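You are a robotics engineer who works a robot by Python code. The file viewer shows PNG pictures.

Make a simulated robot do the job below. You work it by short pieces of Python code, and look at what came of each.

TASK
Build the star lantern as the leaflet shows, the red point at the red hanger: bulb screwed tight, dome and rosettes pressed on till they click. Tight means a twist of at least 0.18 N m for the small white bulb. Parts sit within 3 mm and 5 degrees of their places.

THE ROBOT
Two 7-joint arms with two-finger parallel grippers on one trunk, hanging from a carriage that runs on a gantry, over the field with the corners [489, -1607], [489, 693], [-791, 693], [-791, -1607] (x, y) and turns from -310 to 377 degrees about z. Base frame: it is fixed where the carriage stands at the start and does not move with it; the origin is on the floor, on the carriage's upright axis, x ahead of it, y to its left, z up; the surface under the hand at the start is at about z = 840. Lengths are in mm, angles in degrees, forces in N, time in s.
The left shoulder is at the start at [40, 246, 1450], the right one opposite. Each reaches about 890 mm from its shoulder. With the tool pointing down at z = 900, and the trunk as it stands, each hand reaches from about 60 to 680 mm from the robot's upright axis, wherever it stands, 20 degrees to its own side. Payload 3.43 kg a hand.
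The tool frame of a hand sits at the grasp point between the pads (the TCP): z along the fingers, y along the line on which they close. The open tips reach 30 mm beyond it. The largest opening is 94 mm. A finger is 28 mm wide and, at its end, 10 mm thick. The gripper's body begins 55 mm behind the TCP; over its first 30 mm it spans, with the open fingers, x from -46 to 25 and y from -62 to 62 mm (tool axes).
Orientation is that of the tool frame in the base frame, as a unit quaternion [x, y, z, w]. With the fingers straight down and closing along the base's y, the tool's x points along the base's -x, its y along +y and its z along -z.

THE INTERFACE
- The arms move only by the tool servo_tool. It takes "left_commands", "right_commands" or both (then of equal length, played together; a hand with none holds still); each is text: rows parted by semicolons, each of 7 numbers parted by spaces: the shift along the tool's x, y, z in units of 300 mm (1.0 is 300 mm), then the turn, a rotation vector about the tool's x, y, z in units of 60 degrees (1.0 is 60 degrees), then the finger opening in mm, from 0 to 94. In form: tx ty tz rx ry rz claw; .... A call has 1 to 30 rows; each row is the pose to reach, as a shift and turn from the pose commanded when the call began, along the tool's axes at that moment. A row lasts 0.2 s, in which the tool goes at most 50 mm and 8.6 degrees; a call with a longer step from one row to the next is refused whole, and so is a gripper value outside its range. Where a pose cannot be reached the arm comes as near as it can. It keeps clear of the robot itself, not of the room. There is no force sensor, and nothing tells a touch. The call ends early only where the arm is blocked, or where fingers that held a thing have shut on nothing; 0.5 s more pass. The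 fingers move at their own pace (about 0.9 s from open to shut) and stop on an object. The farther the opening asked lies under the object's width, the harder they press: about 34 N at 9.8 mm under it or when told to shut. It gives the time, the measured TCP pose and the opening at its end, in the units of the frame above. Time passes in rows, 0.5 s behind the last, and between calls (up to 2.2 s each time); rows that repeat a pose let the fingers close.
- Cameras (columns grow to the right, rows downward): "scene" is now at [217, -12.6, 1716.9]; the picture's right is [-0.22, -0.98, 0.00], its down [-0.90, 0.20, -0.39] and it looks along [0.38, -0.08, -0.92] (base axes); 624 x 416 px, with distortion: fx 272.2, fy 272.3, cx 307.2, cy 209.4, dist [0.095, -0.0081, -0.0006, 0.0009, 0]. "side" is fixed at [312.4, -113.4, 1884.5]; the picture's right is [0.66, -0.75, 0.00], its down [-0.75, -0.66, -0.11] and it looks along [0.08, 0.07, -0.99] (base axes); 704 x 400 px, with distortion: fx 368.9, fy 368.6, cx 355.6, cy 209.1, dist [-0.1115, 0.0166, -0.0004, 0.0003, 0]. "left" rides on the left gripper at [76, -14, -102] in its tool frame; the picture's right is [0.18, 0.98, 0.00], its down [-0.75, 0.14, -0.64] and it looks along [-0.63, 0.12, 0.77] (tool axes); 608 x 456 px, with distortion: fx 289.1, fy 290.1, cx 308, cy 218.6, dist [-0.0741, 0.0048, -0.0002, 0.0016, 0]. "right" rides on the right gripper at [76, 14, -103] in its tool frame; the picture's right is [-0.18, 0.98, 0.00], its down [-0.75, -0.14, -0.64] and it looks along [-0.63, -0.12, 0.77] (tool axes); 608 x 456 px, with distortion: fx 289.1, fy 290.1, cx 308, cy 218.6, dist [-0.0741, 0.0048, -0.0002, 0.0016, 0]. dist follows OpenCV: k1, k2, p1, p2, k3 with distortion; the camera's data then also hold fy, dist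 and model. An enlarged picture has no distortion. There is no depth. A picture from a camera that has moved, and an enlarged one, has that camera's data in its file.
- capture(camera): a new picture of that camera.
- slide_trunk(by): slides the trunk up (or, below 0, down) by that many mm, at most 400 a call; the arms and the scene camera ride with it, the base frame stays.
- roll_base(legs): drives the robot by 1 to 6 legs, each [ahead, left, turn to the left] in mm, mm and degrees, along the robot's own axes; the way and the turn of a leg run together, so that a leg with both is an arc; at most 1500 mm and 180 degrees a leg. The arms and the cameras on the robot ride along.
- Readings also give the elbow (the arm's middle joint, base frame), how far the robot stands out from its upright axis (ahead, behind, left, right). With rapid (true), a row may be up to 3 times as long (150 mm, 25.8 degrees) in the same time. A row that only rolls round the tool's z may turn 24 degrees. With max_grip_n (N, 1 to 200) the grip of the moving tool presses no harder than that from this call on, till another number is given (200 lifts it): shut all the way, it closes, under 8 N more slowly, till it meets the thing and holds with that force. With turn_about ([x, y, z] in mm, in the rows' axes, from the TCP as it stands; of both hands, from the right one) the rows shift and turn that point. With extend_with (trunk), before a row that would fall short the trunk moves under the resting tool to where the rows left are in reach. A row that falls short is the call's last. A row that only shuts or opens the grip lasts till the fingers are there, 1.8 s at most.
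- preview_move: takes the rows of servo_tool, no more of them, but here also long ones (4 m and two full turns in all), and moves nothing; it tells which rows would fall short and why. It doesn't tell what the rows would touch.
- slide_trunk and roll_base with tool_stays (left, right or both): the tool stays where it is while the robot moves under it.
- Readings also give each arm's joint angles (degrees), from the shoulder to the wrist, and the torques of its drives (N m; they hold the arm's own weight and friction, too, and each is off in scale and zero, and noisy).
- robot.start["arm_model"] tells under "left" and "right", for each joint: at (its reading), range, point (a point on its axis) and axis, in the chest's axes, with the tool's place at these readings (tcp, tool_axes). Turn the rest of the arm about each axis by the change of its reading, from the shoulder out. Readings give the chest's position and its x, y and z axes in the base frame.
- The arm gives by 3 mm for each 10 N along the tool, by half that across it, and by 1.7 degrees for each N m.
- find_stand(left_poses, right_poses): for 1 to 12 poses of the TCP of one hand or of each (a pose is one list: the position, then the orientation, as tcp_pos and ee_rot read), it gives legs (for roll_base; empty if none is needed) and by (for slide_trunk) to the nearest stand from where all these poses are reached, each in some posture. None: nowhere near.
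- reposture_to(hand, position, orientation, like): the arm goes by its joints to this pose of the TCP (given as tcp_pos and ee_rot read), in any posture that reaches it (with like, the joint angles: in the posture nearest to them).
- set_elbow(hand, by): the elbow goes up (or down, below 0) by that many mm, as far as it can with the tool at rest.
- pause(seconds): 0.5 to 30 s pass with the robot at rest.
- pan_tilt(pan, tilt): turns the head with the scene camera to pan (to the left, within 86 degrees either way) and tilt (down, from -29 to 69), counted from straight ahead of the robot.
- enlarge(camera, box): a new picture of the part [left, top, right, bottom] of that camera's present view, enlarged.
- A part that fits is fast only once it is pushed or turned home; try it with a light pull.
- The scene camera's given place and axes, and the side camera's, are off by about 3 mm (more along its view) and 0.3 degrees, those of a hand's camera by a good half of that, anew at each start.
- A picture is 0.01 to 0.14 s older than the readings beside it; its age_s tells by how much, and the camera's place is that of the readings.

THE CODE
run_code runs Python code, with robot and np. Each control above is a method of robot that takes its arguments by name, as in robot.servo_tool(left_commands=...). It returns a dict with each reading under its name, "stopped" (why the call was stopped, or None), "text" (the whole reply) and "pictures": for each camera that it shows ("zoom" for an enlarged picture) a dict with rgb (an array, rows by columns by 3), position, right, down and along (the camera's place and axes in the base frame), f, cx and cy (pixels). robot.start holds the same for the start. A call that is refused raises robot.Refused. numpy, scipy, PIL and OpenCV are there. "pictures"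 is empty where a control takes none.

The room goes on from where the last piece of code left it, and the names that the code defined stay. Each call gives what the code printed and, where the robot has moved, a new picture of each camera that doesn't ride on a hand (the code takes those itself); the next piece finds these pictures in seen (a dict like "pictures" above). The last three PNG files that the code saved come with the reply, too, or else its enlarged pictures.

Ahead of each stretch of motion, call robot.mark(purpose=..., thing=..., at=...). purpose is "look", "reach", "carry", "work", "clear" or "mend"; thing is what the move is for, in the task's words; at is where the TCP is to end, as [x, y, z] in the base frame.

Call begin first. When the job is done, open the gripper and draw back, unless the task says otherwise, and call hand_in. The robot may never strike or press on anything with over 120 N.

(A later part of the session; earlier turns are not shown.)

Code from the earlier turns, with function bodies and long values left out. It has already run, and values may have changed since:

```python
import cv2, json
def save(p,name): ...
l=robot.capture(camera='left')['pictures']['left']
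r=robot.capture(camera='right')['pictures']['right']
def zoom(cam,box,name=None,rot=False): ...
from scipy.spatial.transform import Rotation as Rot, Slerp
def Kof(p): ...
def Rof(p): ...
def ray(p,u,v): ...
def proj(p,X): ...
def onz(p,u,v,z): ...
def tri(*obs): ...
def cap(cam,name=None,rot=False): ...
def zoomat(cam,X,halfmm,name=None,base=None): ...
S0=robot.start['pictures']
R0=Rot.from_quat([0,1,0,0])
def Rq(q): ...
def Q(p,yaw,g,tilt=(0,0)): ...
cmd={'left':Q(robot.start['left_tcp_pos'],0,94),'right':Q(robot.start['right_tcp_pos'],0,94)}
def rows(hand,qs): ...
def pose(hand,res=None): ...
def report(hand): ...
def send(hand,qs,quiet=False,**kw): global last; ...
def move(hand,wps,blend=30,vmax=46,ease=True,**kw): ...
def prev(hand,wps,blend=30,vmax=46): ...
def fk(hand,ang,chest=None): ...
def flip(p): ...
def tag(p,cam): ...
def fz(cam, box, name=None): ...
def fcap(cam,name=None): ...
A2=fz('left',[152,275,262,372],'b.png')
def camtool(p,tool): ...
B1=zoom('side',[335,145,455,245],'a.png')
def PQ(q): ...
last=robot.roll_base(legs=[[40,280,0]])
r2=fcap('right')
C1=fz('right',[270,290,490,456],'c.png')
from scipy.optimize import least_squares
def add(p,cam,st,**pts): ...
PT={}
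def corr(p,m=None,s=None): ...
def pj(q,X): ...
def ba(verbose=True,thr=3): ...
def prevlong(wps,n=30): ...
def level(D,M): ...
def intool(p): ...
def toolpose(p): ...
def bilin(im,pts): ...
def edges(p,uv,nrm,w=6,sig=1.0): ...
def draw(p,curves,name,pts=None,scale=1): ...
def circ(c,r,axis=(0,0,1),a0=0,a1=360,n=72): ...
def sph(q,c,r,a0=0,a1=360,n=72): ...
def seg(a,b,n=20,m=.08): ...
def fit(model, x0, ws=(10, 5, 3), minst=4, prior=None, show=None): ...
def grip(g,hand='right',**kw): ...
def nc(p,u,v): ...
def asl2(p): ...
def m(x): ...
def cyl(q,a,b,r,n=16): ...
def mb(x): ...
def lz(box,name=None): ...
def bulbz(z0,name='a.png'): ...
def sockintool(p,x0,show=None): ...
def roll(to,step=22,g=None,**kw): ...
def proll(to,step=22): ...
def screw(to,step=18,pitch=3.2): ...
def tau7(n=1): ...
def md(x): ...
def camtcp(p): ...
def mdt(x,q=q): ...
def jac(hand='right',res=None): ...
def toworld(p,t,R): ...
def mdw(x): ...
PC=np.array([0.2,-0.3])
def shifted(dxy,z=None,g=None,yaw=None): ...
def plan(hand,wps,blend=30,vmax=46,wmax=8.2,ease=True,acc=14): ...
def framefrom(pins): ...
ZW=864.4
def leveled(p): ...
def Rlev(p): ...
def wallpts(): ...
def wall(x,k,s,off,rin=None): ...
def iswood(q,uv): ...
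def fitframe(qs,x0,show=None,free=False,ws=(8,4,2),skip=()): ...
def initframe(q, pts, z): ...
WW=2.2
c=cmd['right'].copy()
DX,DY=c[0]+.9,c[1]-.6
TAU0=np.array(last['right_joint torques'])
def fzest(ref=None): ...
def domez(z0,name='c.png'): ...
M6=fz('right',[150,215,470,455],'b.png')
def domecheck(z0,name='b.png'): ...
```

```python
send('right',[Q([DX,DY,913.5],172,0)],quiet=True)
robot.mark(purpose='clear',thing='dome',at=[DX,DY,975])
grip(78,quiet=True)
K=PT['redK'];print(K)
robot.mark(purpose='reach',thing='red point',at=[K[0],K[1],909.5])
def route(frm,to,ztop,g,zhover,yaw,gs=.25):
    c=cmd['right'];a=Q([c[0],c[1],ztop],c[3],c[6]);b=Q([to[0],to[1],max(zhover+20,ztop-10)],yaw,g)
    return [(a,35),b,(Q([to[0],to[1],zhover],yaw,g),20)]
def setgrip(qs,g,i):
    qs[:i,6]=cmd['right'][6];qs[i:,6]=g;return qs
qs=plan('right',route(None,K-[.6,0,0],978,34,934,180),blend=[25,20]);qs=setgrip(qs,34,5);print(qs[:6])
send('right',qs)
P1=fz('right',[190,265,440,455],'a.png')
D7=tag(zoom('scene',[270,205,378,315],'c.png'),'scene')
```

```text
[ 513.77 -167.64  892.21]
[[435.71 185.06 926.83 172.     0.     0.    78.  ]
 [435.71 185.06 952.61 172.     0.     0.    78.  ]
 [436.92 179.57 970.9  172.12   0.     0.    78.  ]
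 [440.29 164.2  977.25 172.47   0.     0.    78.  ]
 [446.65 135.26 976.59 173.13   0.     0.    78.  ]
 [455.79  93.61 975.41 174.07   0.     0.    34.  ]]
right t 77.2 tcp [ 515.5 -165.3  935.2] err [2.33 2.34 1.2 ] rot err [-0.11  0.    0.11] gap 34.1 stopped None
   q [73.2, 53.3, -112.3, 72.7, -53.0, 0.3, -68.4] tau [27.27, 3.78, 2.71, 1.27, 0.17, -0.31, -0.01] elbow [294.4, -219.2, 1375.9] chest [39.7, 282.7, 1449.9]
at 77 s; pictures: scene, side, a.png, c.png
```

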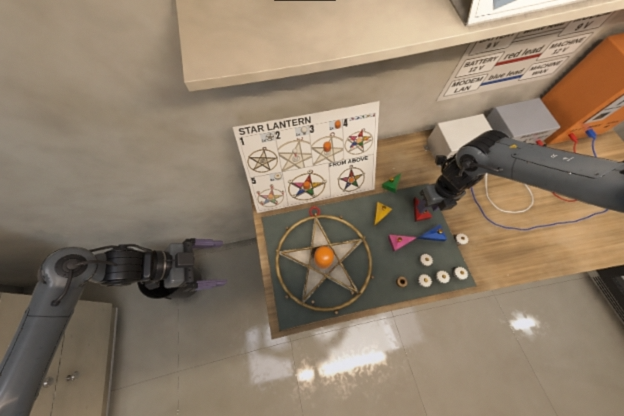

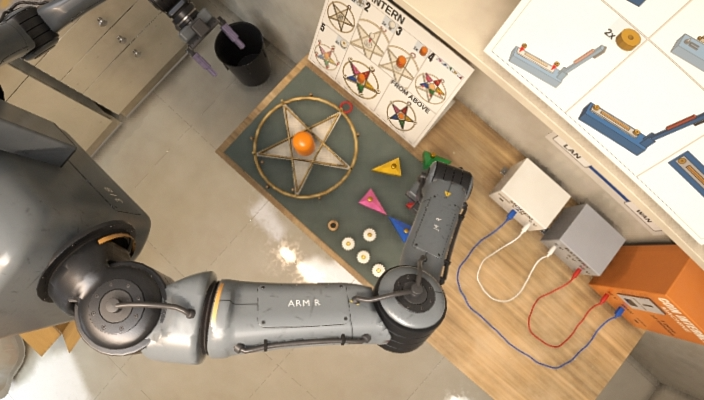

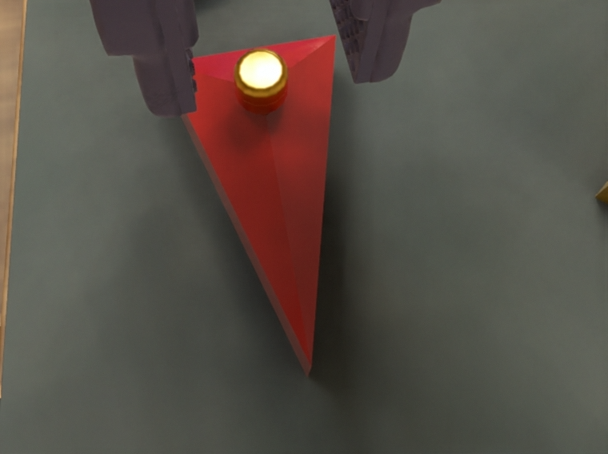

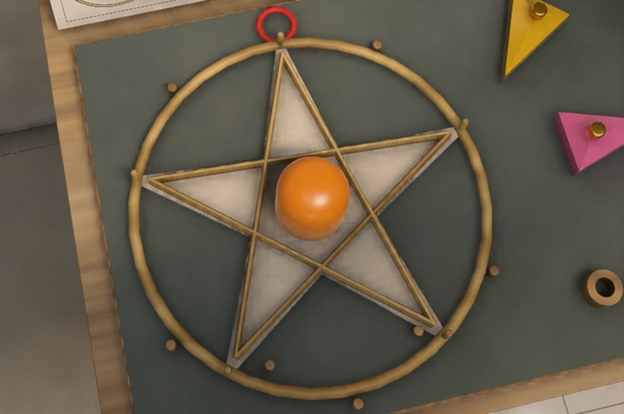

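```python
RP=18.96;HP=20.0;HK=41.3;ZB=850.7;RK=63.74
TRI=np.array([[RP/np.sin(np.radians(18)),0,0],[-RP,4.236*RP*np.tan(np.radians(18)),0],[-RP,-4.236*RP*np.tan(np.radians(18)),0]])
def pieceR(x): return (Rot.from_rotvec(np.radians([x[4],x[5],0])) if len(x)>4 else Rot.identity())*Rot.from_euler('z',x[3],degrees=True)
def isfinger(q,uv,m=9):
    if '_fm' not in q:
        hsv=cv2.cvtColor(cv2.GaussianBlur(q['rgb'],(0,0),1.5),cv2.COLOR_RGB2HSV).astype(int)
        f=((hsv[...,0]>115)&(hsv[...,0]<178)&(hsv[...,1]<105)&(hsv[...,1]>20)&(hsv[...,2]<150)).astype(np.uint8)
        f=cv2.morphologyEx(f,cv2.MORPH_OPEN,np.ones((7,7)));q['_fm']=cv2.dilate(f,np.ones((2*m+1,2*m+1)))
    H,W=q['rgb'].shape[:2];u=np.clip(uv.round().astype(int),0,[W-1,H-1]);return (q['_fm'][u[:,1],u[:,0]]>0)|(np.abs(u-uv).max(1)>1)
def fitpiece(qs,x0,prior,show=None,ws=(14,7,3,2)):
    x0=np.array(x0,float);R=pieceR(x0);E=[]
    for q in qs:
        for i in range(3):
            a,b=TRI[i],TRI[(i+1)%3];n=np.cross(b-a,[0,0,1.]);n/=np.linalg.norm(n)
            faces=(q['position']-x0[:3]-R.apply(a))@R.apply(n)>0
            C=seg(a,b,40,.06)+[0,0,0 if faces else HP]
            ok=~isfinger(q,pj(q,x0[:3]+R.apply(C)))
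            if ok.sum()>4:E.append((q,C[ok]))
    return fit(lambda x:[(q,x[:3]+pieceR(x).apply(C)) for q,C in E],x0,ws=ws,prior=prior,show=show,minst=5)
def tcpnow(p): return (pose('right')[0]+camtcp(p))/2
q=leveled(P1);t=tcpnow(P1);print(t-cmd['right'][:3])
k0=onz(q,261,70,ZB+HK-t[2]);print(k0)
xp=fitpiece([q],[k0[0],k0[1],ZB-t[2],0],[3,3,.3,3],show=['a.png'])
print('knob by ray',onz(q,261,70,xp[2]+HK))
```

```text
[1.88 2.65 0.98]
[ -1.55  -0.64 -42.98]
   fit [ -0.66  -0.82 -82.52  -0.08] median px 0.13 n 112
knob by ray [ -0.61  -0.8  -41.22]
at 77 s; pictures: a.png
```

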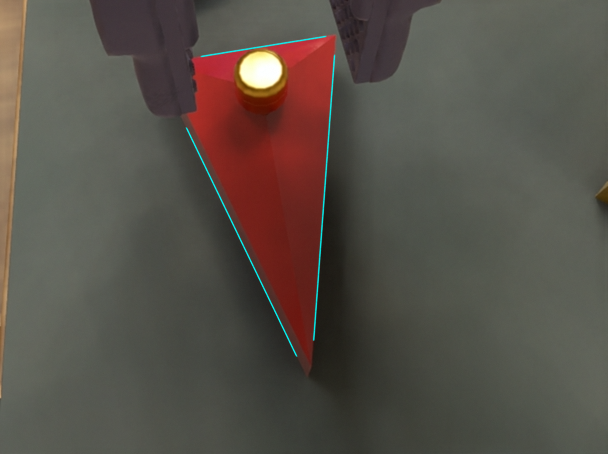

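```python
RP=19.0
TRI=np.array([[RP/np.sin(np.radians(18)),0,0],[-RP,4.236*RP*np.tan(np.radians(18)),0],[-RP,-4.236*RP*np.tan(np.radians(18)),0]])
c=cmd['right'].copy();g=Q([c[0]-1.1,c[1]-1.0,909.3],180,34)
move('right',[(g,12)])
TAU0=np.array(last['right_joint torques'])
grip(0,max_grip_n=20);fzest()
P2=fz('right',[190,265,440,455])
q=leveled(P2)
xp=fitpiece([q],[0,0,-58.5,0],[3,3,1,3],show=['a.png'])
print(tcpnow(P2)+xp[:3])
lz([250,245,352,322],'b.png')
```

```text
right t 78.2 tcp [ 513.3 -168.8  910. ] err [ 1.23 -0.16  0.7 ] rot err [-0.11  0.    0.11] gap 34.1 stopped None
   q [70.1, 51.1, -112.6, 68.5, -50.2, 1.2, -69.5] tau [25.87, 4.1, 2.55, 0.57, 0.21, -0.18, -0.09] elbow [297.7, -210.8, 1358.2] chest [39.7, 282.6, 1449.9]
right t 79.7 tcp [ 513.3 -168.7  909.9] err [ 1.23 -0.06  0.6 ] rot err [-0.11  0.    0.11] gap 12.5 stopped None
   q [70.1, 51.1, -112.5, 68.5, -50.1, 1.2, -69.5] tau [25.88, 3.92, 2.55, 0.4, 0.17, -0.16, -0.05] elbow [297.7, -210.8, 1358.2] chest [39.7, 282.7, 1449.9]
   push of the hand (N) [-0.13  0.04  0.15]
   fit [  0.46   0.18 -58.5    0.65] median px 0.21 n 69
[ 514.02 -168.29  850.73]
at 80 s; pictures: scene, side, a.png, b.png
```

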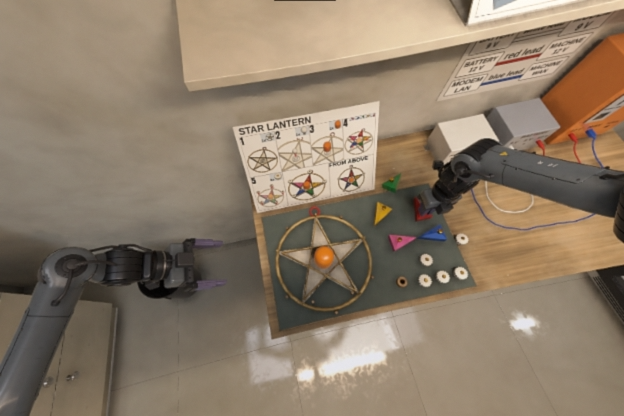

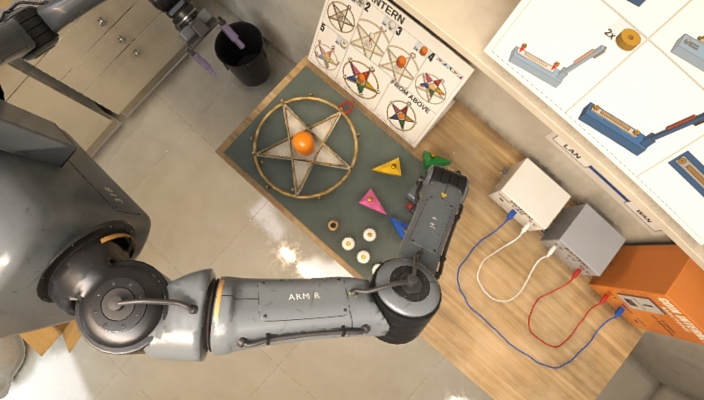

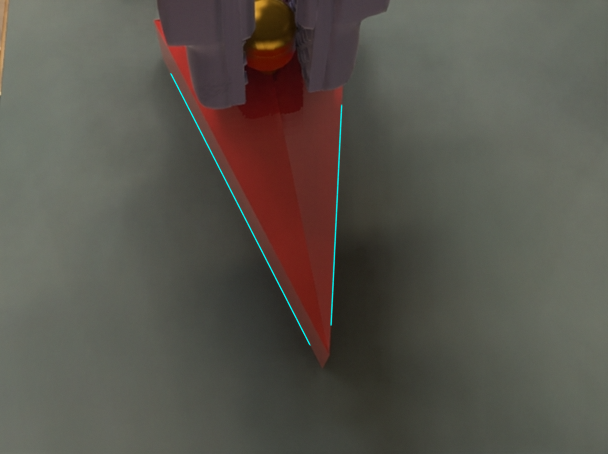

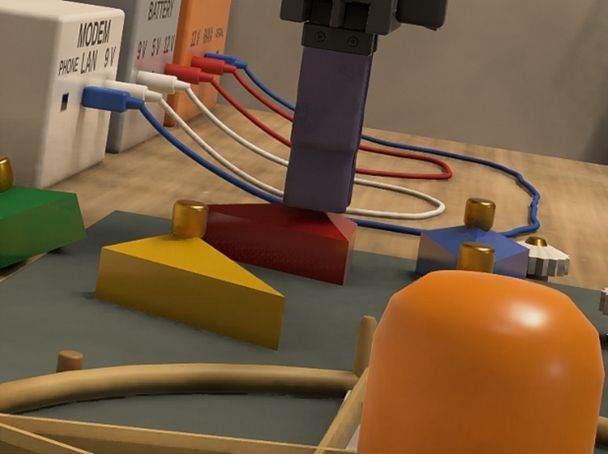

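```python
FA=-3.35;FC=np.array([434.8,184.9]);BIAS=np.array([0.8,0.0,0.4])
def u2(a): return np.array([np.cos(np.radians(a)),np.sin(np.radians(a))])
def rot2(v,a): return Rot.from_euler('z',a,degrees=True).apply([v[0],v[1],0])[:2]
def placepose(k,xp,yaw_hint):
    a=FA+72*k;c=cmd['right'];d=a-xp[3];d+=360*round((yaw_hint-c[3]-d)/360)
    return FC+RK*u2(a)-rot2(xp[:2],d)-BIAS[:2],c[3]+d,d
xy,yaw,d=placepose(0,xp,176);print(xy,yaw)
robot.mark(purpose='carry',thing='red point',at=[*xy,913])
c=cmd['right']
move('right',[(Q([c[0],c[1],966],c[3],0),35),Q([*xy,960],yaw,0),(Q([*xy,927.5],yaw,0),15)],blend=[25,20])
def checkcell(k,xp,d,name='a.png'):
    p=fz('right',[130,200,471,456]);q=leveled(p);t=tcpnow(p)
    xf=fitframe([q],[FC[0]-t[0],FC[1]-t[1],ZW-t[2],FA],ws=(5,3,2),show=[name])
    q=leveled(fz('right',[190,265,444,456]))
    x=fitpiece([q],[*rot2(xp[:2],d),xp[2],xp[3]+d],[2,2,.05,2],show=['b.png'],ws=(5,3,2))
    a=xf[3]+72*k;e=xf[:2]+RK*u2(a)-x[:2];ea=(a-x[3]+180)%360-180
    print('frame at',t+xf[:3],xf[3],'| cell minus piece',e,'angle',ea,'bottom over wall',x[2]-xf[2]);return e,ea,x,xf
e,ea,x,xf=checkcell(0,xp,d)
lz([225,275,345,365],'c.png')
```

```text
[497.16 181.03] 175.99524339359192
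right t 83.2 tcp [497.7 183.4 928.2] err [0.54 2.37 0.7 ] rot err [-0.   -0.    0.45] gap 12.5 stopped None
   q [68.8, 19.0, -106.0, 78.2, -63.5, -14.9, -27.8] tau [29.36, -0.29, 3.19, 4.36, 0.17, -0.33, -0.03] elbow [383.8, -43.0, 1323.1] chest [39.7, 282.7, 1450.4]
frame fit [-61.8    3.37 -62.3   -3.34  41.72   2.2 ] median px 0.22 n 535
   fit [  0.48   0.38 -58.5   -3.11] median px 0.23 n 70
frame at [435.62 186.21 864.91] -3.3389523719752994 | cell minus piece [ 1.36 -0.73] angle -0.22566165217364187 bottom over wall 3.7965164908402187
at 83 s; pictures: scene, side, a.png, b.png, c.png
```

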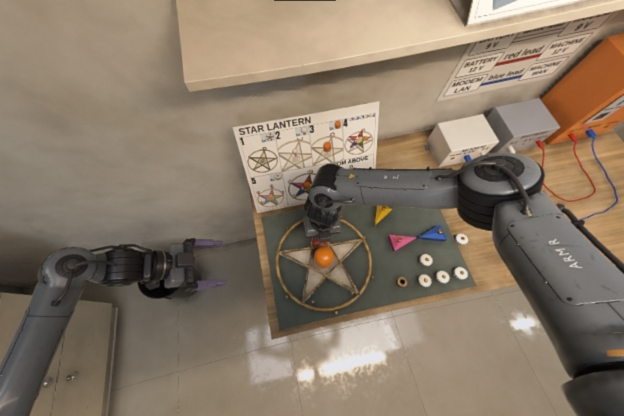

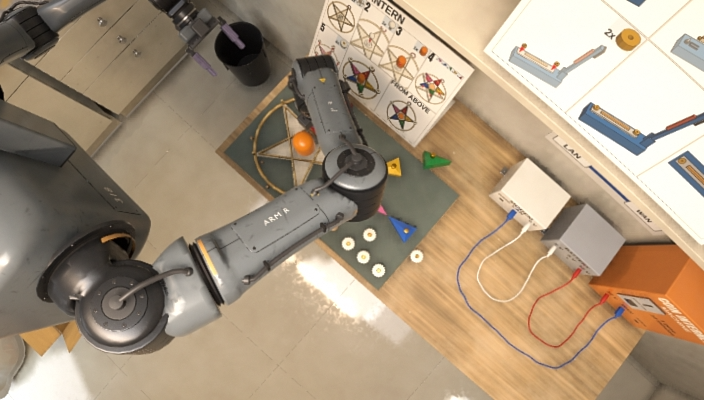

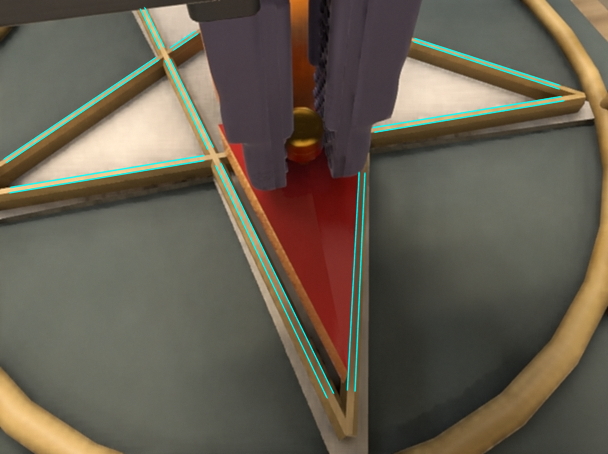

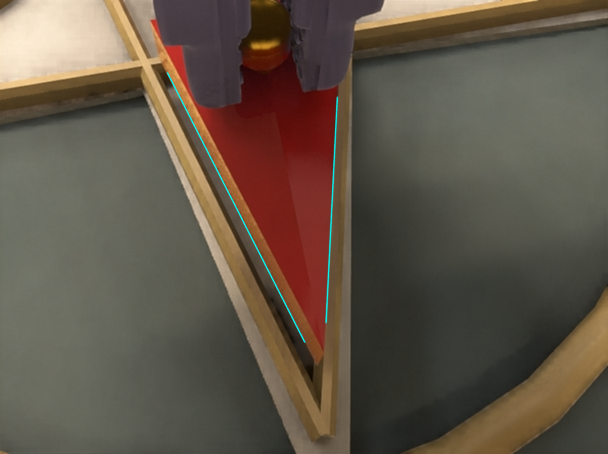

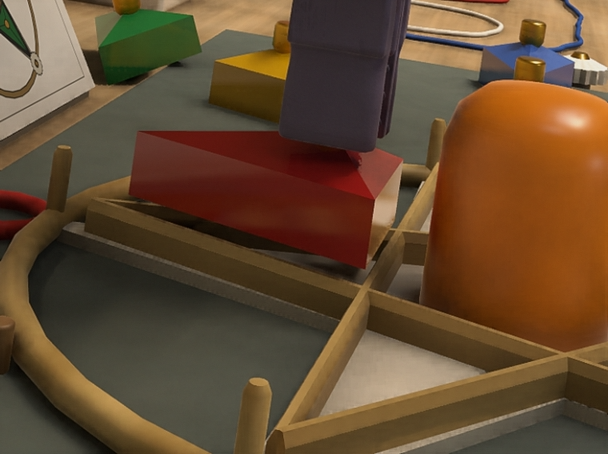

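```python
def lowerin(e,ea,x,xf,gain=.85):
    global TAU0
    TAU0=np.array(last['right_joint torques'])
    c=cmd['right'].copy();z1=c[2]-(x[2]-xf[2])-10.2-.7;X,Y=c[:2]+gain*e
    zs=[c[2]-1.5]+list(np.linspace(c[2]-1.5,z1,4)[1:])
    send('right',[Q([X,Y,z],c[3]+ea,0,c[4:6]) for z in zs]);return fzest()
lowerin(e,ea,x,xf)
e,ea,x,xf=checkcell(0,x,ea)
lz([225,275,345,365],'c.png')
```

```text
right t 84.2 tcp [500.  181.3 914. ] err [1.68 0.89 1.2 ] rot err [0.01 0.23 0.22] gap 12.5 stopped None
   q [67.6, 18.1, -106.5, 75.4, -61.9, -14.8, -29.1] tau [27.4, 0.01, 2.62, 2.83, 0.41, -0.34, -0.09] elbow [382.4, -40.4, 1316.2] chest [39.8, 282.3, 1449.6]
   push of the hand (N) [ 1.03  0.46 -5.21]
frame fit [-62.09   2.23 -45.66  -3.28  41.72   2.2 ] median px 0.17 n 357
   fit [  0.75   0.19 -58.5   -3.35] median px 0.02 n 70
frame at [437.4  184.38 867.51] -3.279156142514944 | cell minus piece [ 0.8  -1.61] angle 0.0724006975361533 bottom over wall -12.842404521555522
at 84 s; pictures: scene, side, a.png, b.png, c.png
```

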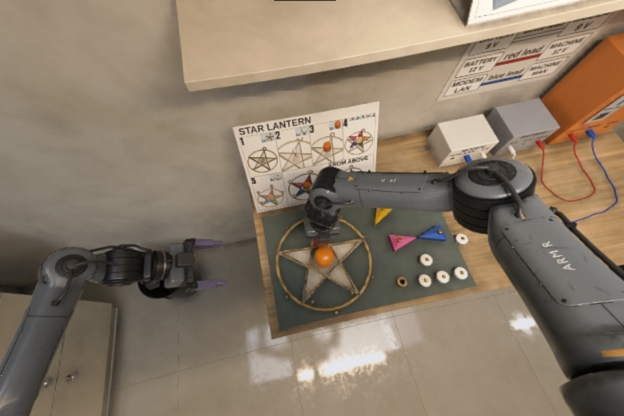

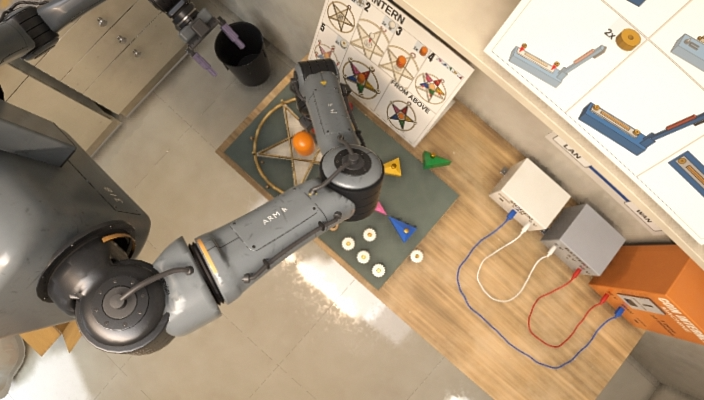

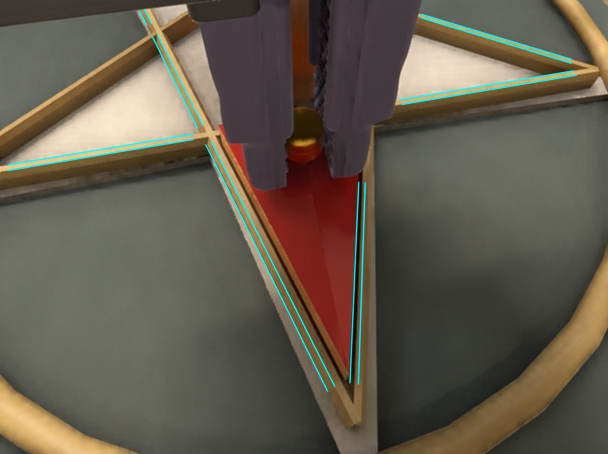

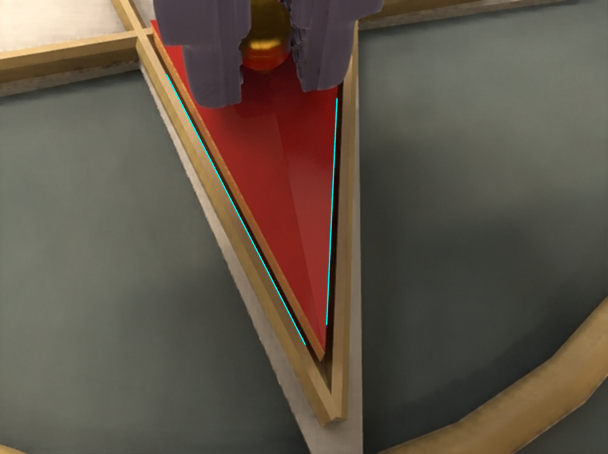

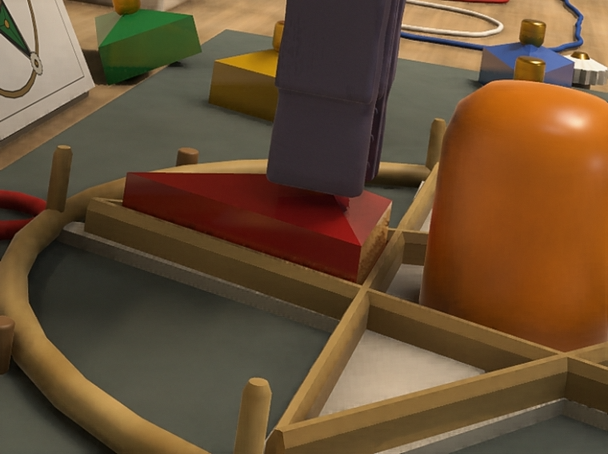

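```python
B1['cam']='side';B1['st']='d0'
GZ=tag(zoom('scene',[365,165,417,200],'a.png'),'scene');GZ['st']='s9'
qa,qb,qc,qd=corr(A2),corr(B1),corr(r2|{'st':'r2'}),corr(GZ)
ob=[(qa,TRI[1]+[0,0,HP],(104,156)),(qa,TRI[2]+[0,0,HP],(261,100)),(qa,TRI[1],(117,210)),(qa,TRI[2],(274,153)),(qa,[0,0,HK],(161,61)),
(qb,TRI[1]+[0,0,HP],(468,24)),(qb,TRI[2]+[0,0,HP],(470,81)),(qb,TRI[0]+[0,0,HP],(577,65)),(qb,TRI[1],(459,39)),(qb,TRI[2],(463,98)),(qb,TRI[0],(568,79)),(qb,[0,0,HK],(504,39))]
s=least_squares(lambda x:np.concatenate([pj(q,x[:3]+pieceR(x).apply(X))[0]-uv for q,X,uv in ob]),[645,-107,845,-50,0,10],loss='soft_l1');xg=s.x;print(xg,s.fun)
print(xg[:3]+pieceR(xg).apply(TRI),xg[:3]+pieceR(xg).apply([0,0,HK]))
def wire(x): 
    R=pieceR(x);return [x[:3]+R.apply(np.r_[TRI,TRI[:1]]+[0,0,h]) for h in(0,HP)]+[x[:3]+R.apply(circ([0,0,HK],6))]
draw(qd,[pj(qd,C) for C in wire(xg)],'a.png');draw(qa,[pj(qa,C) for C in wire(xg)],'b.png')
axg=pieceR(xg).apply([0,0,1])
for yaw in (xg[3]+180,xg[3]+165,xg[3]+195):
    prevlong([Q([498,181,975],176,34),Q(xg[:3]+axg*110,yaw,34,xg[4:6]),Q(xg[:3]+axg*58.5,yaw,34,xg[4:6])])
```

```text
[ 636.63 -113.23  848.61  -52.3    -8.31   20.08] [-1.37 -1.69 -0.65  0.43  1.67  0.16  0.78  0.4  -0.6  -0.17 -0.81 -0.86  0.43  2.57  0.57 -0.43  0.39  0.08 -0.6   0.84 -0.11  0.88 -0.2  -0.4 ]
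[[ 673.17 -162.32  842.63]
 [ 644.37  -82.76  841.11]
 [ 606.3  -113.37  859.8 ]] [ 650.75 -107.39  886.97]
11 right hand would fall short: row 8, 9, 10, 11 (row 8: joint 3 at its end (1 is at the shoulder); short by 30.0 mm and 5.0 degrees; the last pose is in reach with the trunk moved by -150.0 mm; with extend_with the robot looks for a place from which the rows are in reach)
   first: [634.78 -35.26 956.21 138.52  -6.45  15.58  34.  ]
11 right hand would fall short: row 8, 9, 10, 11 (row 8: joint 3 at its end (1 is at the shoulder); short by 28.0 mm and 6.0 degrees; the last pose is in reach with the trunk moved by -150.0 mm; with extend_with the robot looks for a place from which the rows are in reach)
   first: [633.76 -33.63 956.35 127.25  -6.4   15.46  34.  ]
11 right hand would fall short: row 8, 9, 10, 11 (row 8: joint 3 at its end (1 is at the shoulder); short by 30.0 mm and 4.0 degrees; the last pose is in reach with the trunk moved by -150.0 mm; with extend_with the robot looks for a place from which the rows are in reach)
   first: [634.78 -35.26 956.21 150.16  -6.45  15.58  34.  ]
at 84 s; pictures: scene, side, a.png, b.png
```

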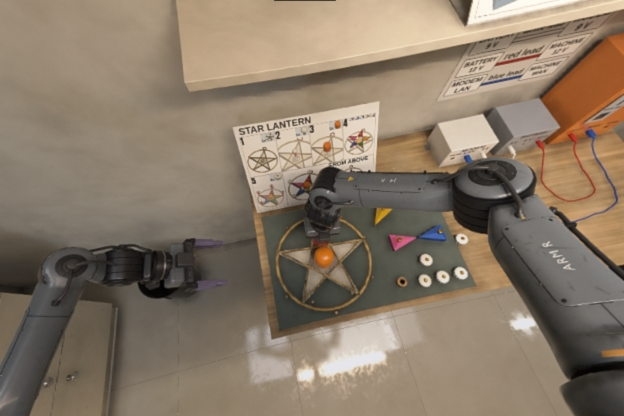

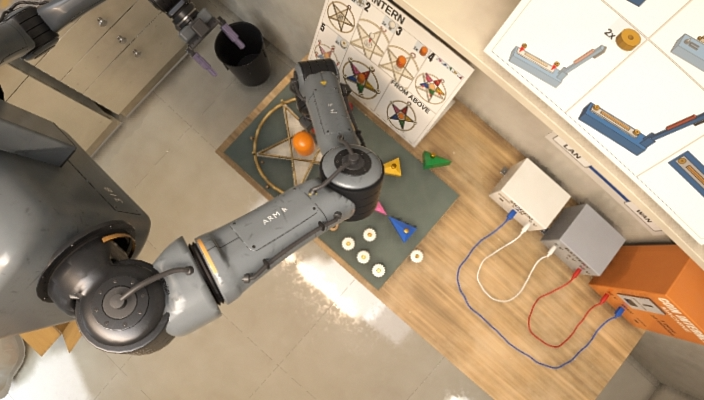

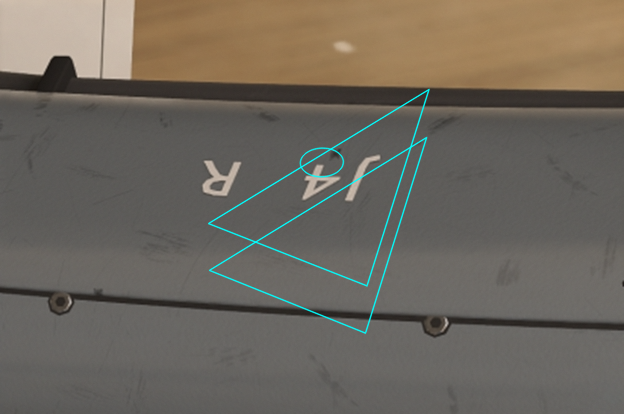

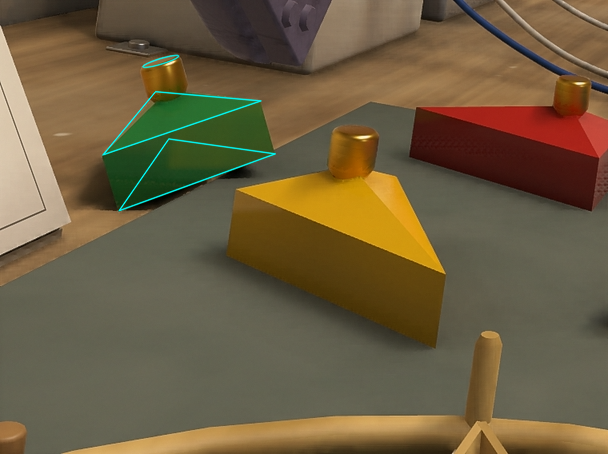

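```python
for p,c,s_ in((S0['scene'],'scene','s0'),(S0['side'],'side','d0'),(l,'left','l0'),(r,'right','r0')): p['cam']=c;p['st']=s_
r2['st']='r2'
print('leaflet bottom right',tri((corr(C1),140,17),(corr(A2),70,222),(corr(B1),428,12)))
print('top right',tri((corr(S0['scene']),279,108),(corr(S0['side']),474,68),(corr(seen['scene']|{'cam':'scene'}),379,101)))
# apex height from the ridge lines of the yellow point
q=corr(A2);xy_=np.array([*PT['yelK'][:2],ZB,138.2])
xy_=fitpiece([corr(C1)],xy_,[3,3,.1,3])
for h in (28,30,32):
    print(h,pj(q,xy_[:3]+[0,0,h]))
draw(q,[pj(q,np.array([xy_[:3]+pieceR(xy_).apply(T+[0,0,HP]),xy_[:3]+[0,0,29]])) for T in TRI],'a.png')
def surf(x,h=9.):
    g=np.array(np.meshgrid(np.arange(-19,62,.5),np.arange(-27,27,.5))).reshape(2,-1).T
    d=np.minimum.reduce([RP-g@u2(a) for a in(72,-72,180)]);g=g[d>0];d=d[d>0]
    return x[:3]+pieceR(x).apply(np.c_[g,HP+h*d/RP])
print('tilt dir',np.degrees(np.arctan2(axg[1],axg[0])),np.degrees(np.arccos(axg[2])))
kc=xg[:3]+axg*35;print('knob centre',kc)
Sg=surf(xg);ux,uy=u2(22.5),u2(112.5)
for sh in(0,4,8):
    a=(Sg[:,:2]-kc[:2])@ux-sh;b=(Sg[:,:2]-kc[:2])@uy
    print(sh,[Sg[(abs(a)<14)&(s*b>6)&(s*b<28),2].max() for s in(1,-1)])
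prevlong([Q([498,181,975],176,34),Q([580,-110,960],200,30),Q([652,-106,935],200,30),Q([652,-106,905],200,30)])
```

```text
leaflet bottom right (array([642.77, -52.57, 846.18]), array([0.14, 0.12, 0.26]))
top right (array([ 792.72,  -50.98, 1108.22]), array([1.85, 2.35, 0.52]))
   fit [558.08 -47.41 836.4  138.14] median px 0.01 n 124
28 [[325.8  216.92]]
30 [[326.74 210.39]]
32 [[327.67 203.87]]
tilt dir 22.482239418105433 21.729773318492132
knob centre [ 648.6  -108.28  881.12]
0 [np.float64(875.4966619473018), np.float64(874.1040672265204)]
4 [np.float64(874.5819301284158), np.float64(874.1040672265204)]
8 [np.float64(873.674406535577), np.float64(874.0852523853519)]
11 every row is in reach
at 84 s; pictures: scene, side, a.png
```

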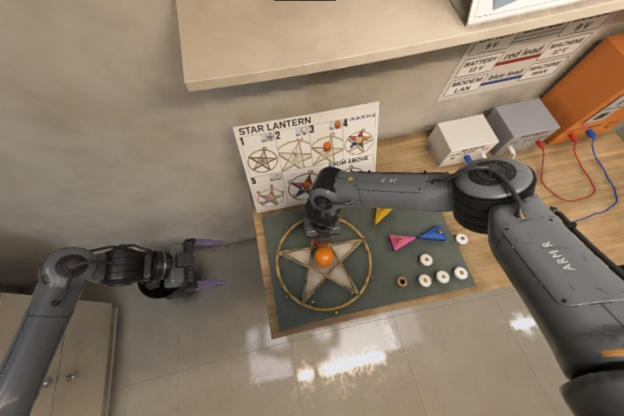

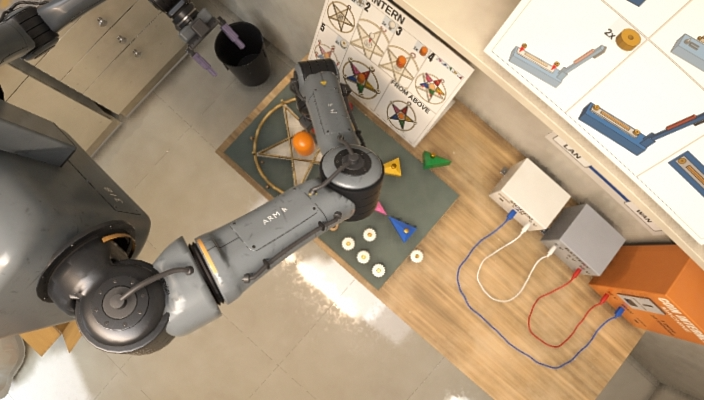

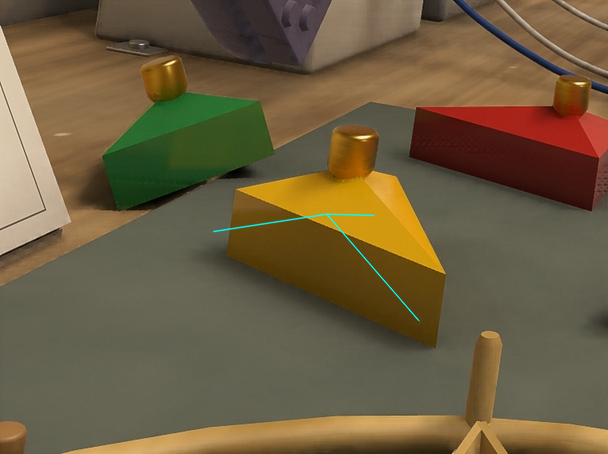

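```python
def fit(model,x0,ws=(10,5,3),minst=4,prior=None,show=None,xc=None,quiet=False):
    x=np.array(x0,float);xc=np.array(x0 if xc is None else xc,float)
    for w in ws:
        T=[]
        for q,C in model(x):
            uv=pj(q,C);tg=np.gradient(uv,axis=0);n=np.c_[-tg[:,1],tg[:,0]];n/=np.linalg.norm(n,axis=1)[:,None]+1e-9
            e,st=edges(q,uv,n,w);T.append((e,n,st>minst))
        res=lambda y:np.concatenate([((pj(q,C)-e)*n).sum(1)[ok] for (q,C),(e,n,ok) in zip(model(y),T)])
        for it in range(4):
            r_=res(x);c=max(.7,w/4)*(3 if it==0 else 1);wt=1/np.sqrt(1+(r_/c)**2)*np.sqrt(20/max(len(r_),20))
            x=least_squares(lambda y:np.r_[res(y)*wt,(y-xc)/np.array(prior) if prior is not None else []],x,max_nfev=6).x
    if show:
        M=model(x);ids=[]
        for q,_ in M:
            if not any(q is i for i in ids): ids.append(q)
        for q,name in zip(ids,show): draw(q,[pj(q,C) for qq,C in M if qq is q],name)
    r_=res(x);fit.inl=int((np.abs(r_)<.8).sum())
    if not quiet: print('   fit',x,'median px',np.median(np.abs(r_)).round(2),'inliers',fit.inl,'of',len(r_))
    return x
def edges(p,uv,nrm,w=6,sig=1.0):
    if '_bl' not in p or p.get('_blid')!=id(p['rgb']): p['_bl']=cv2.GaussianBlur(p['rgb'].astype(np.float32),(0,0),sig);p['_blid']=id(p['rgb'])
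    im=p['_bl']
    s=np.arange(-w,w+.01,.25);pts=uv[:,None,:]+s[None,:,None]*nrm[:,None,:]
    g=np.linalg.norm(bilin(im,pts+nrm[:,None,:])-bilin(im,pts-nrm[:,None,:]),axis=2)
    i=(g*np.exp(-.5*(s/(1.2*w))**2)).argmax(1);H,W=im.shape[:2]
    out=pts[np.arange(len(uv)),i];st=g[np.arange(len(uv)),i]
    ok=(i>0)&(i<len(s)-1)&(out[:,0]>2)&(out[:,0]<W-3)&(out[:,1]>2)&(out[:,1]<H-3)
    return out,st*ok
def woodmap(q):
    if '_wm' not in q:
        hsv=cv2.cvtColor(cv2.GaussianBlur(q['rgb'],(0,0),.8),cv2.COLOR_RGB2HSV).astype(np.float32)
        m=((hsv[...,0]>=15)&(hsv[...,0]<=23)&(hsv[...,1]>95)&(hsv[...,1]<200))*hsv[...,2]
        mx=cv2.dilate(m,np.ones((15,15)));q['_wm']=cv2.GaussianBlur(((m/(mx+1))**4*(mx>60)).astype(np.float32),(0,0),1.5)
    return q['_wm']
def coarse(qs,x0):
    best=(-1,None);x0=np.array(x0,float)
    for da in(-.6,0,.6):
        C=np.concatenate([wall(x0+[0,0,0,da],k,s[::3],o) for k,s in wallpts() for o in(-.6,.6)])
        for dx in np.arange(-3.5,3.6,.7):
            for dy in np.arange(-3.5,3.6,.7):
                for dz in(-1.4,0,1.4):
                    sc=0
                    for q in qs:
                        X=C+[dx,dy,dz];X=X[(X-q['position'])@q['along']>20];uv=pj(q,X).round().astype(int);H,W=q['rgb'].shape[:2]
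                        ok=(uv[:,0]>=0)&(uv[:,0]<W)&(uv[:,1]>=0)&(uv[:,1]<H);sc+=woodmap(q)[uv[ok,1],uv[ok,0]].sum()
                    if sc>best[0]: best=(sc,x0+[dx,dy,dz,da])
    return best[1]
def fitframe(qs,x0,show=None,ws=(2.5,2,2)):
    x=coarse(qs,x0);vis=[]
    for q in qs:
        for k,s in wallpts():
            C=wall(x,k,s,0);ok=iswood(q,pj(q,C))&((C-q['position'])@q['along']>20)
            if ok.sum()>3: vis.append((q,k,s[ok]))
    return fit(lambda y:[(q,wall(y,k,s,o*WW/2)) for q,k,s in vis for o in(-1,1)],x,ws=ws,minst=3,prior=[5,5,.8,3],xc=x0,show=show)
def framenow(name='a.png',box=[130,200,471,456]):
    p=fz('right',box);t=tcpnow(p)
    xf=fitframe([leveled(p)],[FC[0]-t[0],FC[1]-t[1],ZW-t[2],FA],show=[name]);print('frame at',t+xf[:3],xf[3]);return xf,t
xf,t=framenow('c.png');print('cell minus piece',xf[:2]+RK*u2(xf[3])-x[:2],x[2]-xf[2])
robot.mark(purpose='clear',thing='red point',at=[*cmd['right'][:2],955])
grip(32,quiet=True)
gx=kc[:2]+2*ux-BIAS[:2]
robot.mark(purpose='reach',thing='green point',at=[*gx,906])
c=cmd['right']
move('right',[(Q([c[0],c[1],958],c[3],32),35),Q([590,-112,952],198,32),Q([*gx,930],201,32)],blend=[20,40])
P1=fz('right',[190,235,444,426],'a.png')
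lz([215,215,335,305],'b.png')
```

```text
fit [-63.77   4.37 -48.41  -3.26] median px 0.23 inliers 486 of 490
frame at [435.72 186.52 864.76] -3.2611167011173428
cell minus piece [-0.88  0.55] -10.093733528466771
right t 89.4 tcp [ 651.2 -106.   930.3] err [1.55 1.51 0.3 ] rot err [-0.11 -0.02 -0.02] gap 31.4 stopped None
   q [70.2, 16.4, -130.1, 19.2, -51.2, 32.2, -89.4] tau [36.23, 2.08, -1.22, -4.53, 0.03, -0.11, -0.07] elbow [384.7, -36.7, 1321.1] chest [41.0, 282.9, 1450.3]
at 89 s; pictures: scene, side, c.png, a.png, b.png
```

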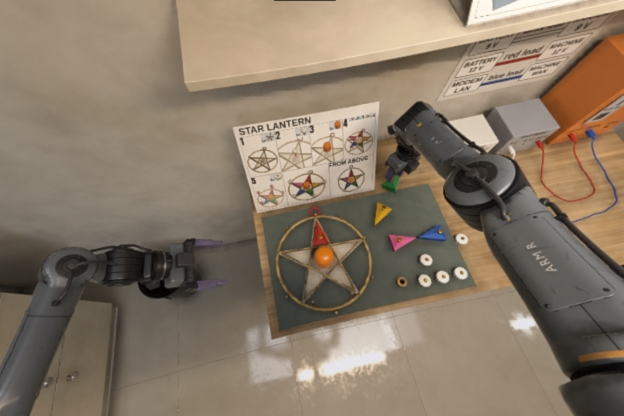

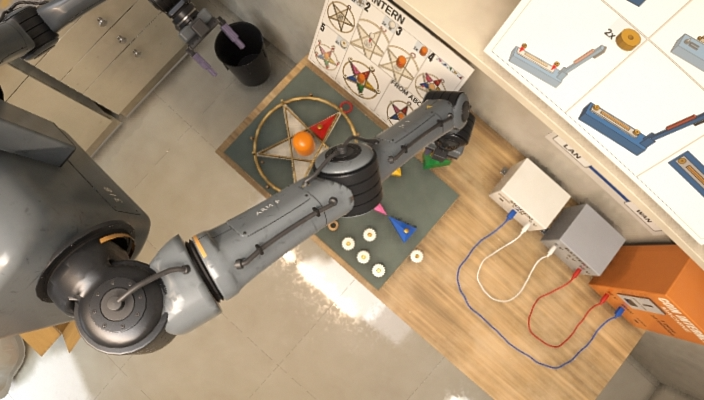

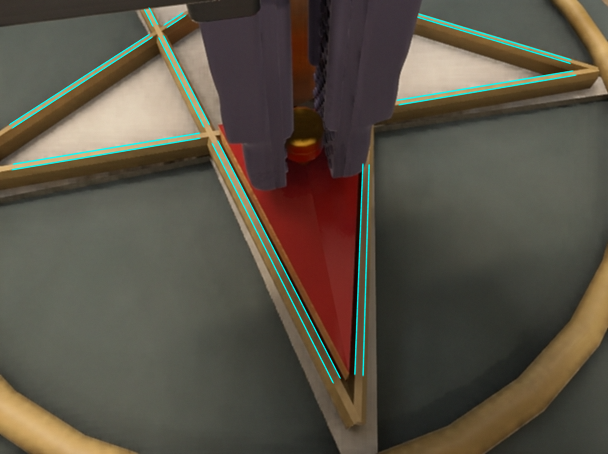

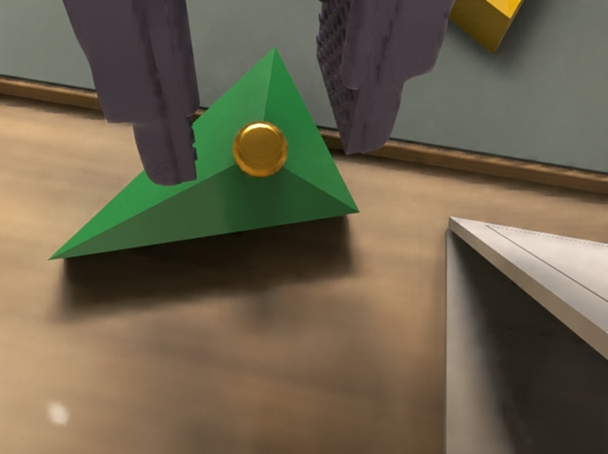

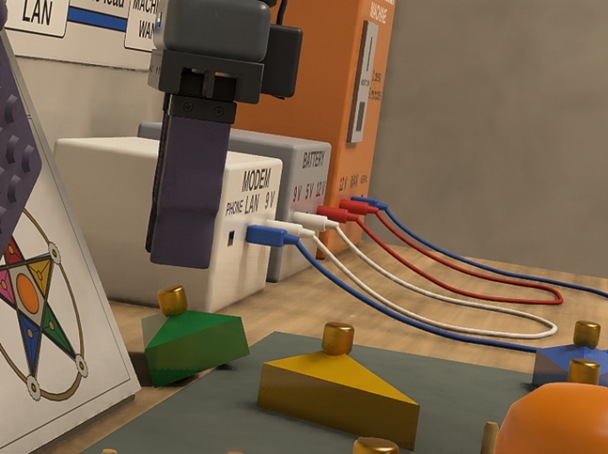

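```python
q=leveled(P1);t=tcpnow(P1);print(t-cmd['right'][:3])
x0=xg.copy();x0[:3]-=t
ob=[(TRI[0]+[0,0,HP],(49,259)),(TRI[1]+[0,0,HP],(359,212)),(TRI[2]+[0,0,HP],(274,47)),([0,0,HK],(260,147))]
s=least_squares(lambda x:np.concatenate([pj(q,x[:3]+pieceR(x).apply(X))[0]-uv for X,uv in ob]+[(x-x0)/[2,2,.8,2,1,1]]),x0);print(x0,s.x,s.fun)
xp=fitpiece([q],s.x,[2,2,.5,2,.5,.5],show=['a.png'],ws=(4,2))
k=xp[:3]+pieceR(xp).apply([0,0,35]);print('knob',k)
c=cmd['right'];g=Q([*(c[:2]+k[:2]+1.0*ux-Rq(c).apply([*PC,0])[:2]),c[2]+k[2]+24.7],202,32);print(g)
prev('right',[(g,12)])
```

```text
[1.07 1.38 0.01]
[-14.09  -7.1  -81.4  -52.3   -8.31  20.08] [-14.18  -4.86 -82.84 -52.61  -7.14  20.44] [-1.18  0.43  0.13 -0.53  0.66 -0.66  0.31  0.25 -0.04  1.12 -1.8  -0.16  1.17  0.36]
   fit [-13.88  -4.81 -82.52 -52.63  -7.16  20.41] median px 0.24 inliers 106 of 106
knob [ -1.71  -0.54 -49.99]
[ 648.78 -108.02  904.71  202.      0.      0.     32.  ]
3 rows: every row is in reach
at 89 s; pictures: scene, side, a.png
```

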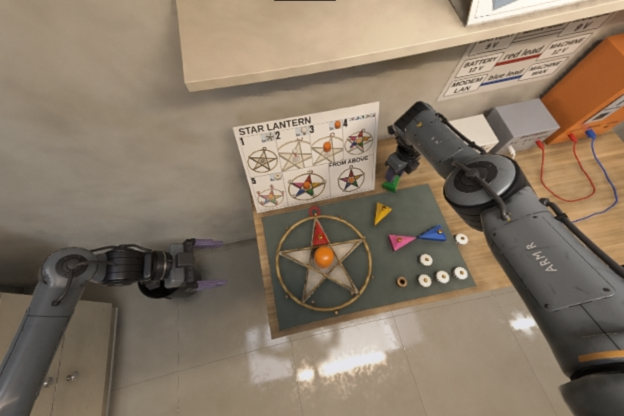

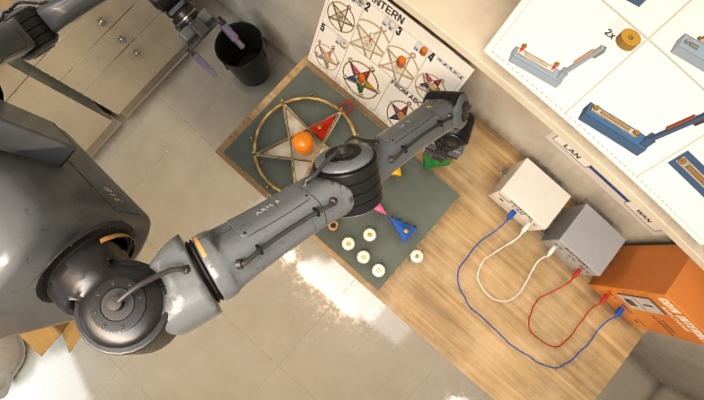

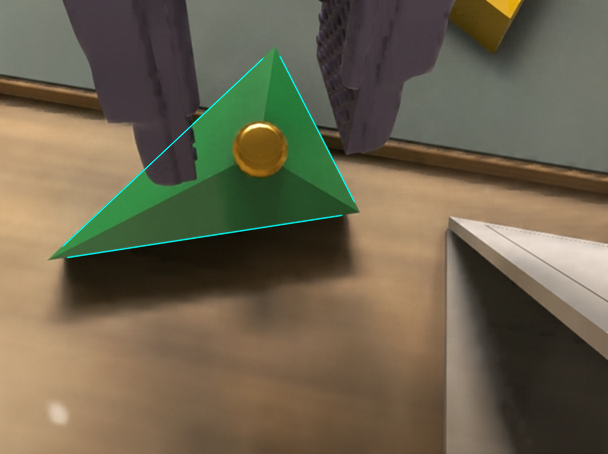

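```python
g[3]=200;g[2]=905.2
move('right',[(g,12)])
TAU0=np.array(last['right_joint torques'])
P2=fz('right',[190,215,444,406]);q=leveled(P2)
x0=xp.copy();x0[:3]-=g[:3]-c[:3]
xp1=fitpiece([q],x0,[2,2,.7,1,.2,.2],show=['a.png'],ws=(8,4,2))
k=xp1[:3]+pieceR(xp1).apply([0,0,35]);print('knob',k)
if np.linalg.norm(k[:2])<3.5 and abs(k[2]+25)<2:
    grip(0,max_grip_n=28)
    P2=fz('right',[190,215,444,406]);q=leveled(P2)
    xp2=fitpiece([q],xp1,[2,2,.3,2,1,1],show=['c.png'],ws=(8,4,2))
lz([205,235,307,312],'b.png')
```

```text
right t 90.4 tcp [ 649.9 -107.7  904.9] err [ 1.12  0.32 -0.3 ] rot err [-0.04  0.23  0.04] gap 31.4 stopped None
   q [66.2, 12.9, -144.5, 13.7, -39.0, 43.0, -75.5] tau [35.24, 2.34, -1.62, -6.71, 0.01, -0.29, -0.09] elbow [374.4, -23.0, 1292.9] chest [41.1, 283.0, 1450.3]
   fit [-12.57  -4.08 -56.95 -52.61  -7.15  20.36] median px 0.27 inliers 87 of 87
knob [ -0.43   0.18 -24.4 ]
right t 91.5 tcp [ 650.  -107.9  904.9] err [ 1.22  0.12 -0.3 ] rot err [-0.04  0.23  0.04] gap 12.4 stopped None
   q [66.2, 12.9, -144.6, 13.7, -38.8, 43.1, -75.4] tau [34.74, 2.15, -1.9, -6.69, 0.1, -0.24, -0.03] elbow [376.2, -24.8, 1291.3] chest [41.0, 283.0, 1450.3]
   fit [-12.48  -4.31 -56.92 -53.01  -7.08  20.  ] median px 0.02 inliers 67 of 67
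at 92 s; pictures: scene, side, a.png, c.png, b.png
```

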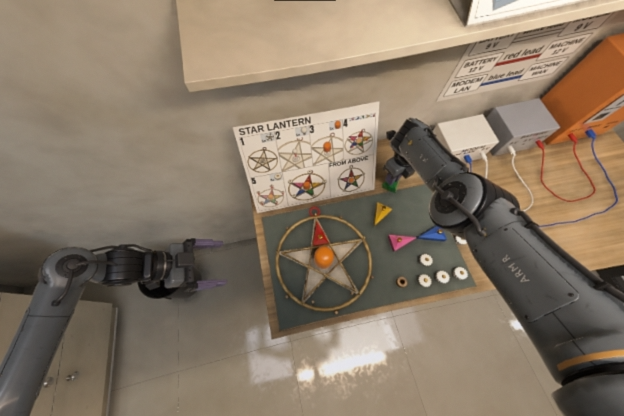

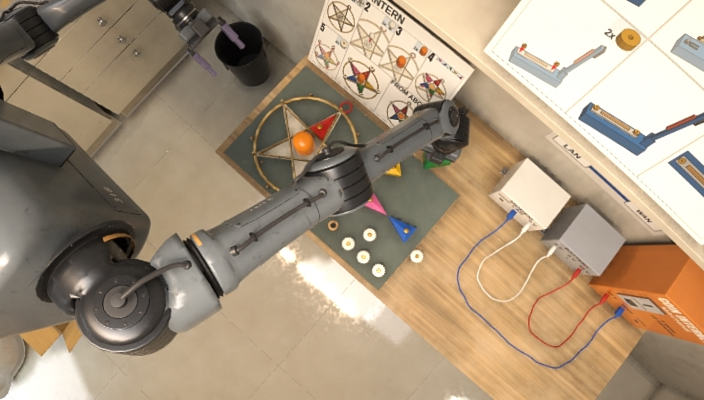

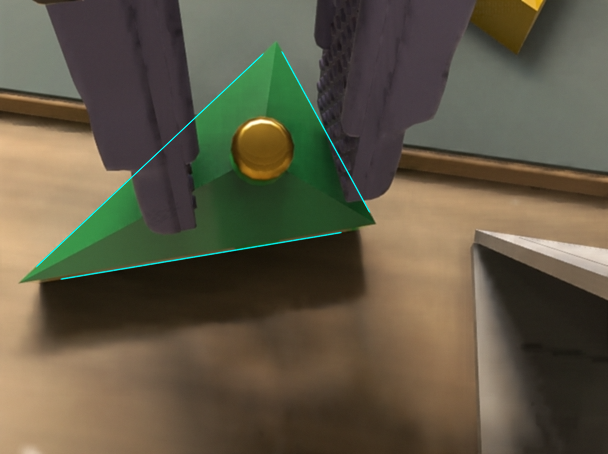

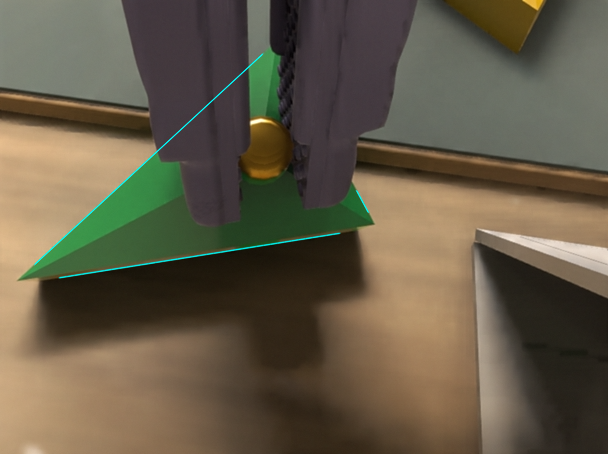

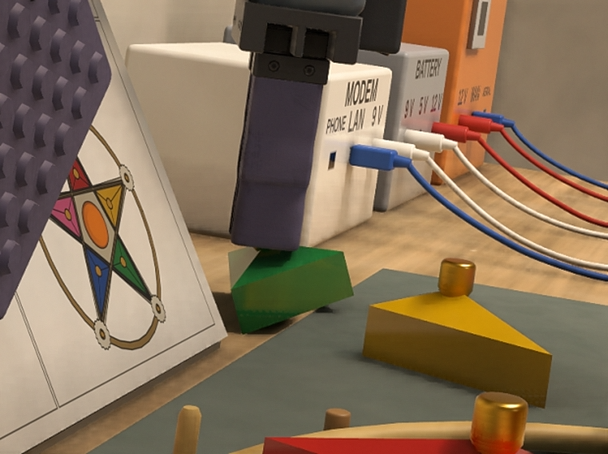

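```python
FC=np.array([435.4,186.0]);FA=-3.3
def toq(p,R,g,yaw_hint):
    M=R*R0.inv();z=M.apply([0,0,1]);ax=np.cross([0,0,1],z);s=np.linalg.norm(ax)
    rv=ax/s*np.arctan2(s,z[2]) if s>1e-9 else np.zeros(3)
    yaw=(Rot.from_rotvec(rv).inv()*M).as_rotvec(degrees=True)[2];yaw+=360*round((yaw_hint-yaw)/360)
    return Q(p,yaw,g,np.degrees(rv[:2]))
def inhand(x,p):
    R=Rlev(p);return R.inv().apply(x[:3]),R.inv()*pieceR(x)
def toolfor(ih,k,zb,hint):
    a=FA+72*k;R=Rot.from_euler('z',a,degrees=True)*ih[1].inv()
    return toq(np.r_[FC+RK*u2(a),zb]-R.apply(ih[0])-BIAS,R,0,hint)
BIAS=np.array([0.9,0.5,0.2])
ih=inhand(xp2,P2);g=toolfor(ih,-2,870,105);print(g)
c=cmd['right'];up=g.copy();up[2]+=32
mid=Q([440,45,968],g[3]+15,0,g[4:6]*.8)
w=[(Q([c[0]-4,c[1]-2,962],c[3],0),30),mid,up,(g,15)]
prev('right',w,blend=[25,60,18])
```

```text
[378.58 159.04 927.64 105.7  -20.22  -5.45   0.  ]
19 rows: every row is in reach
at 92 s; pictures: scene, side
```

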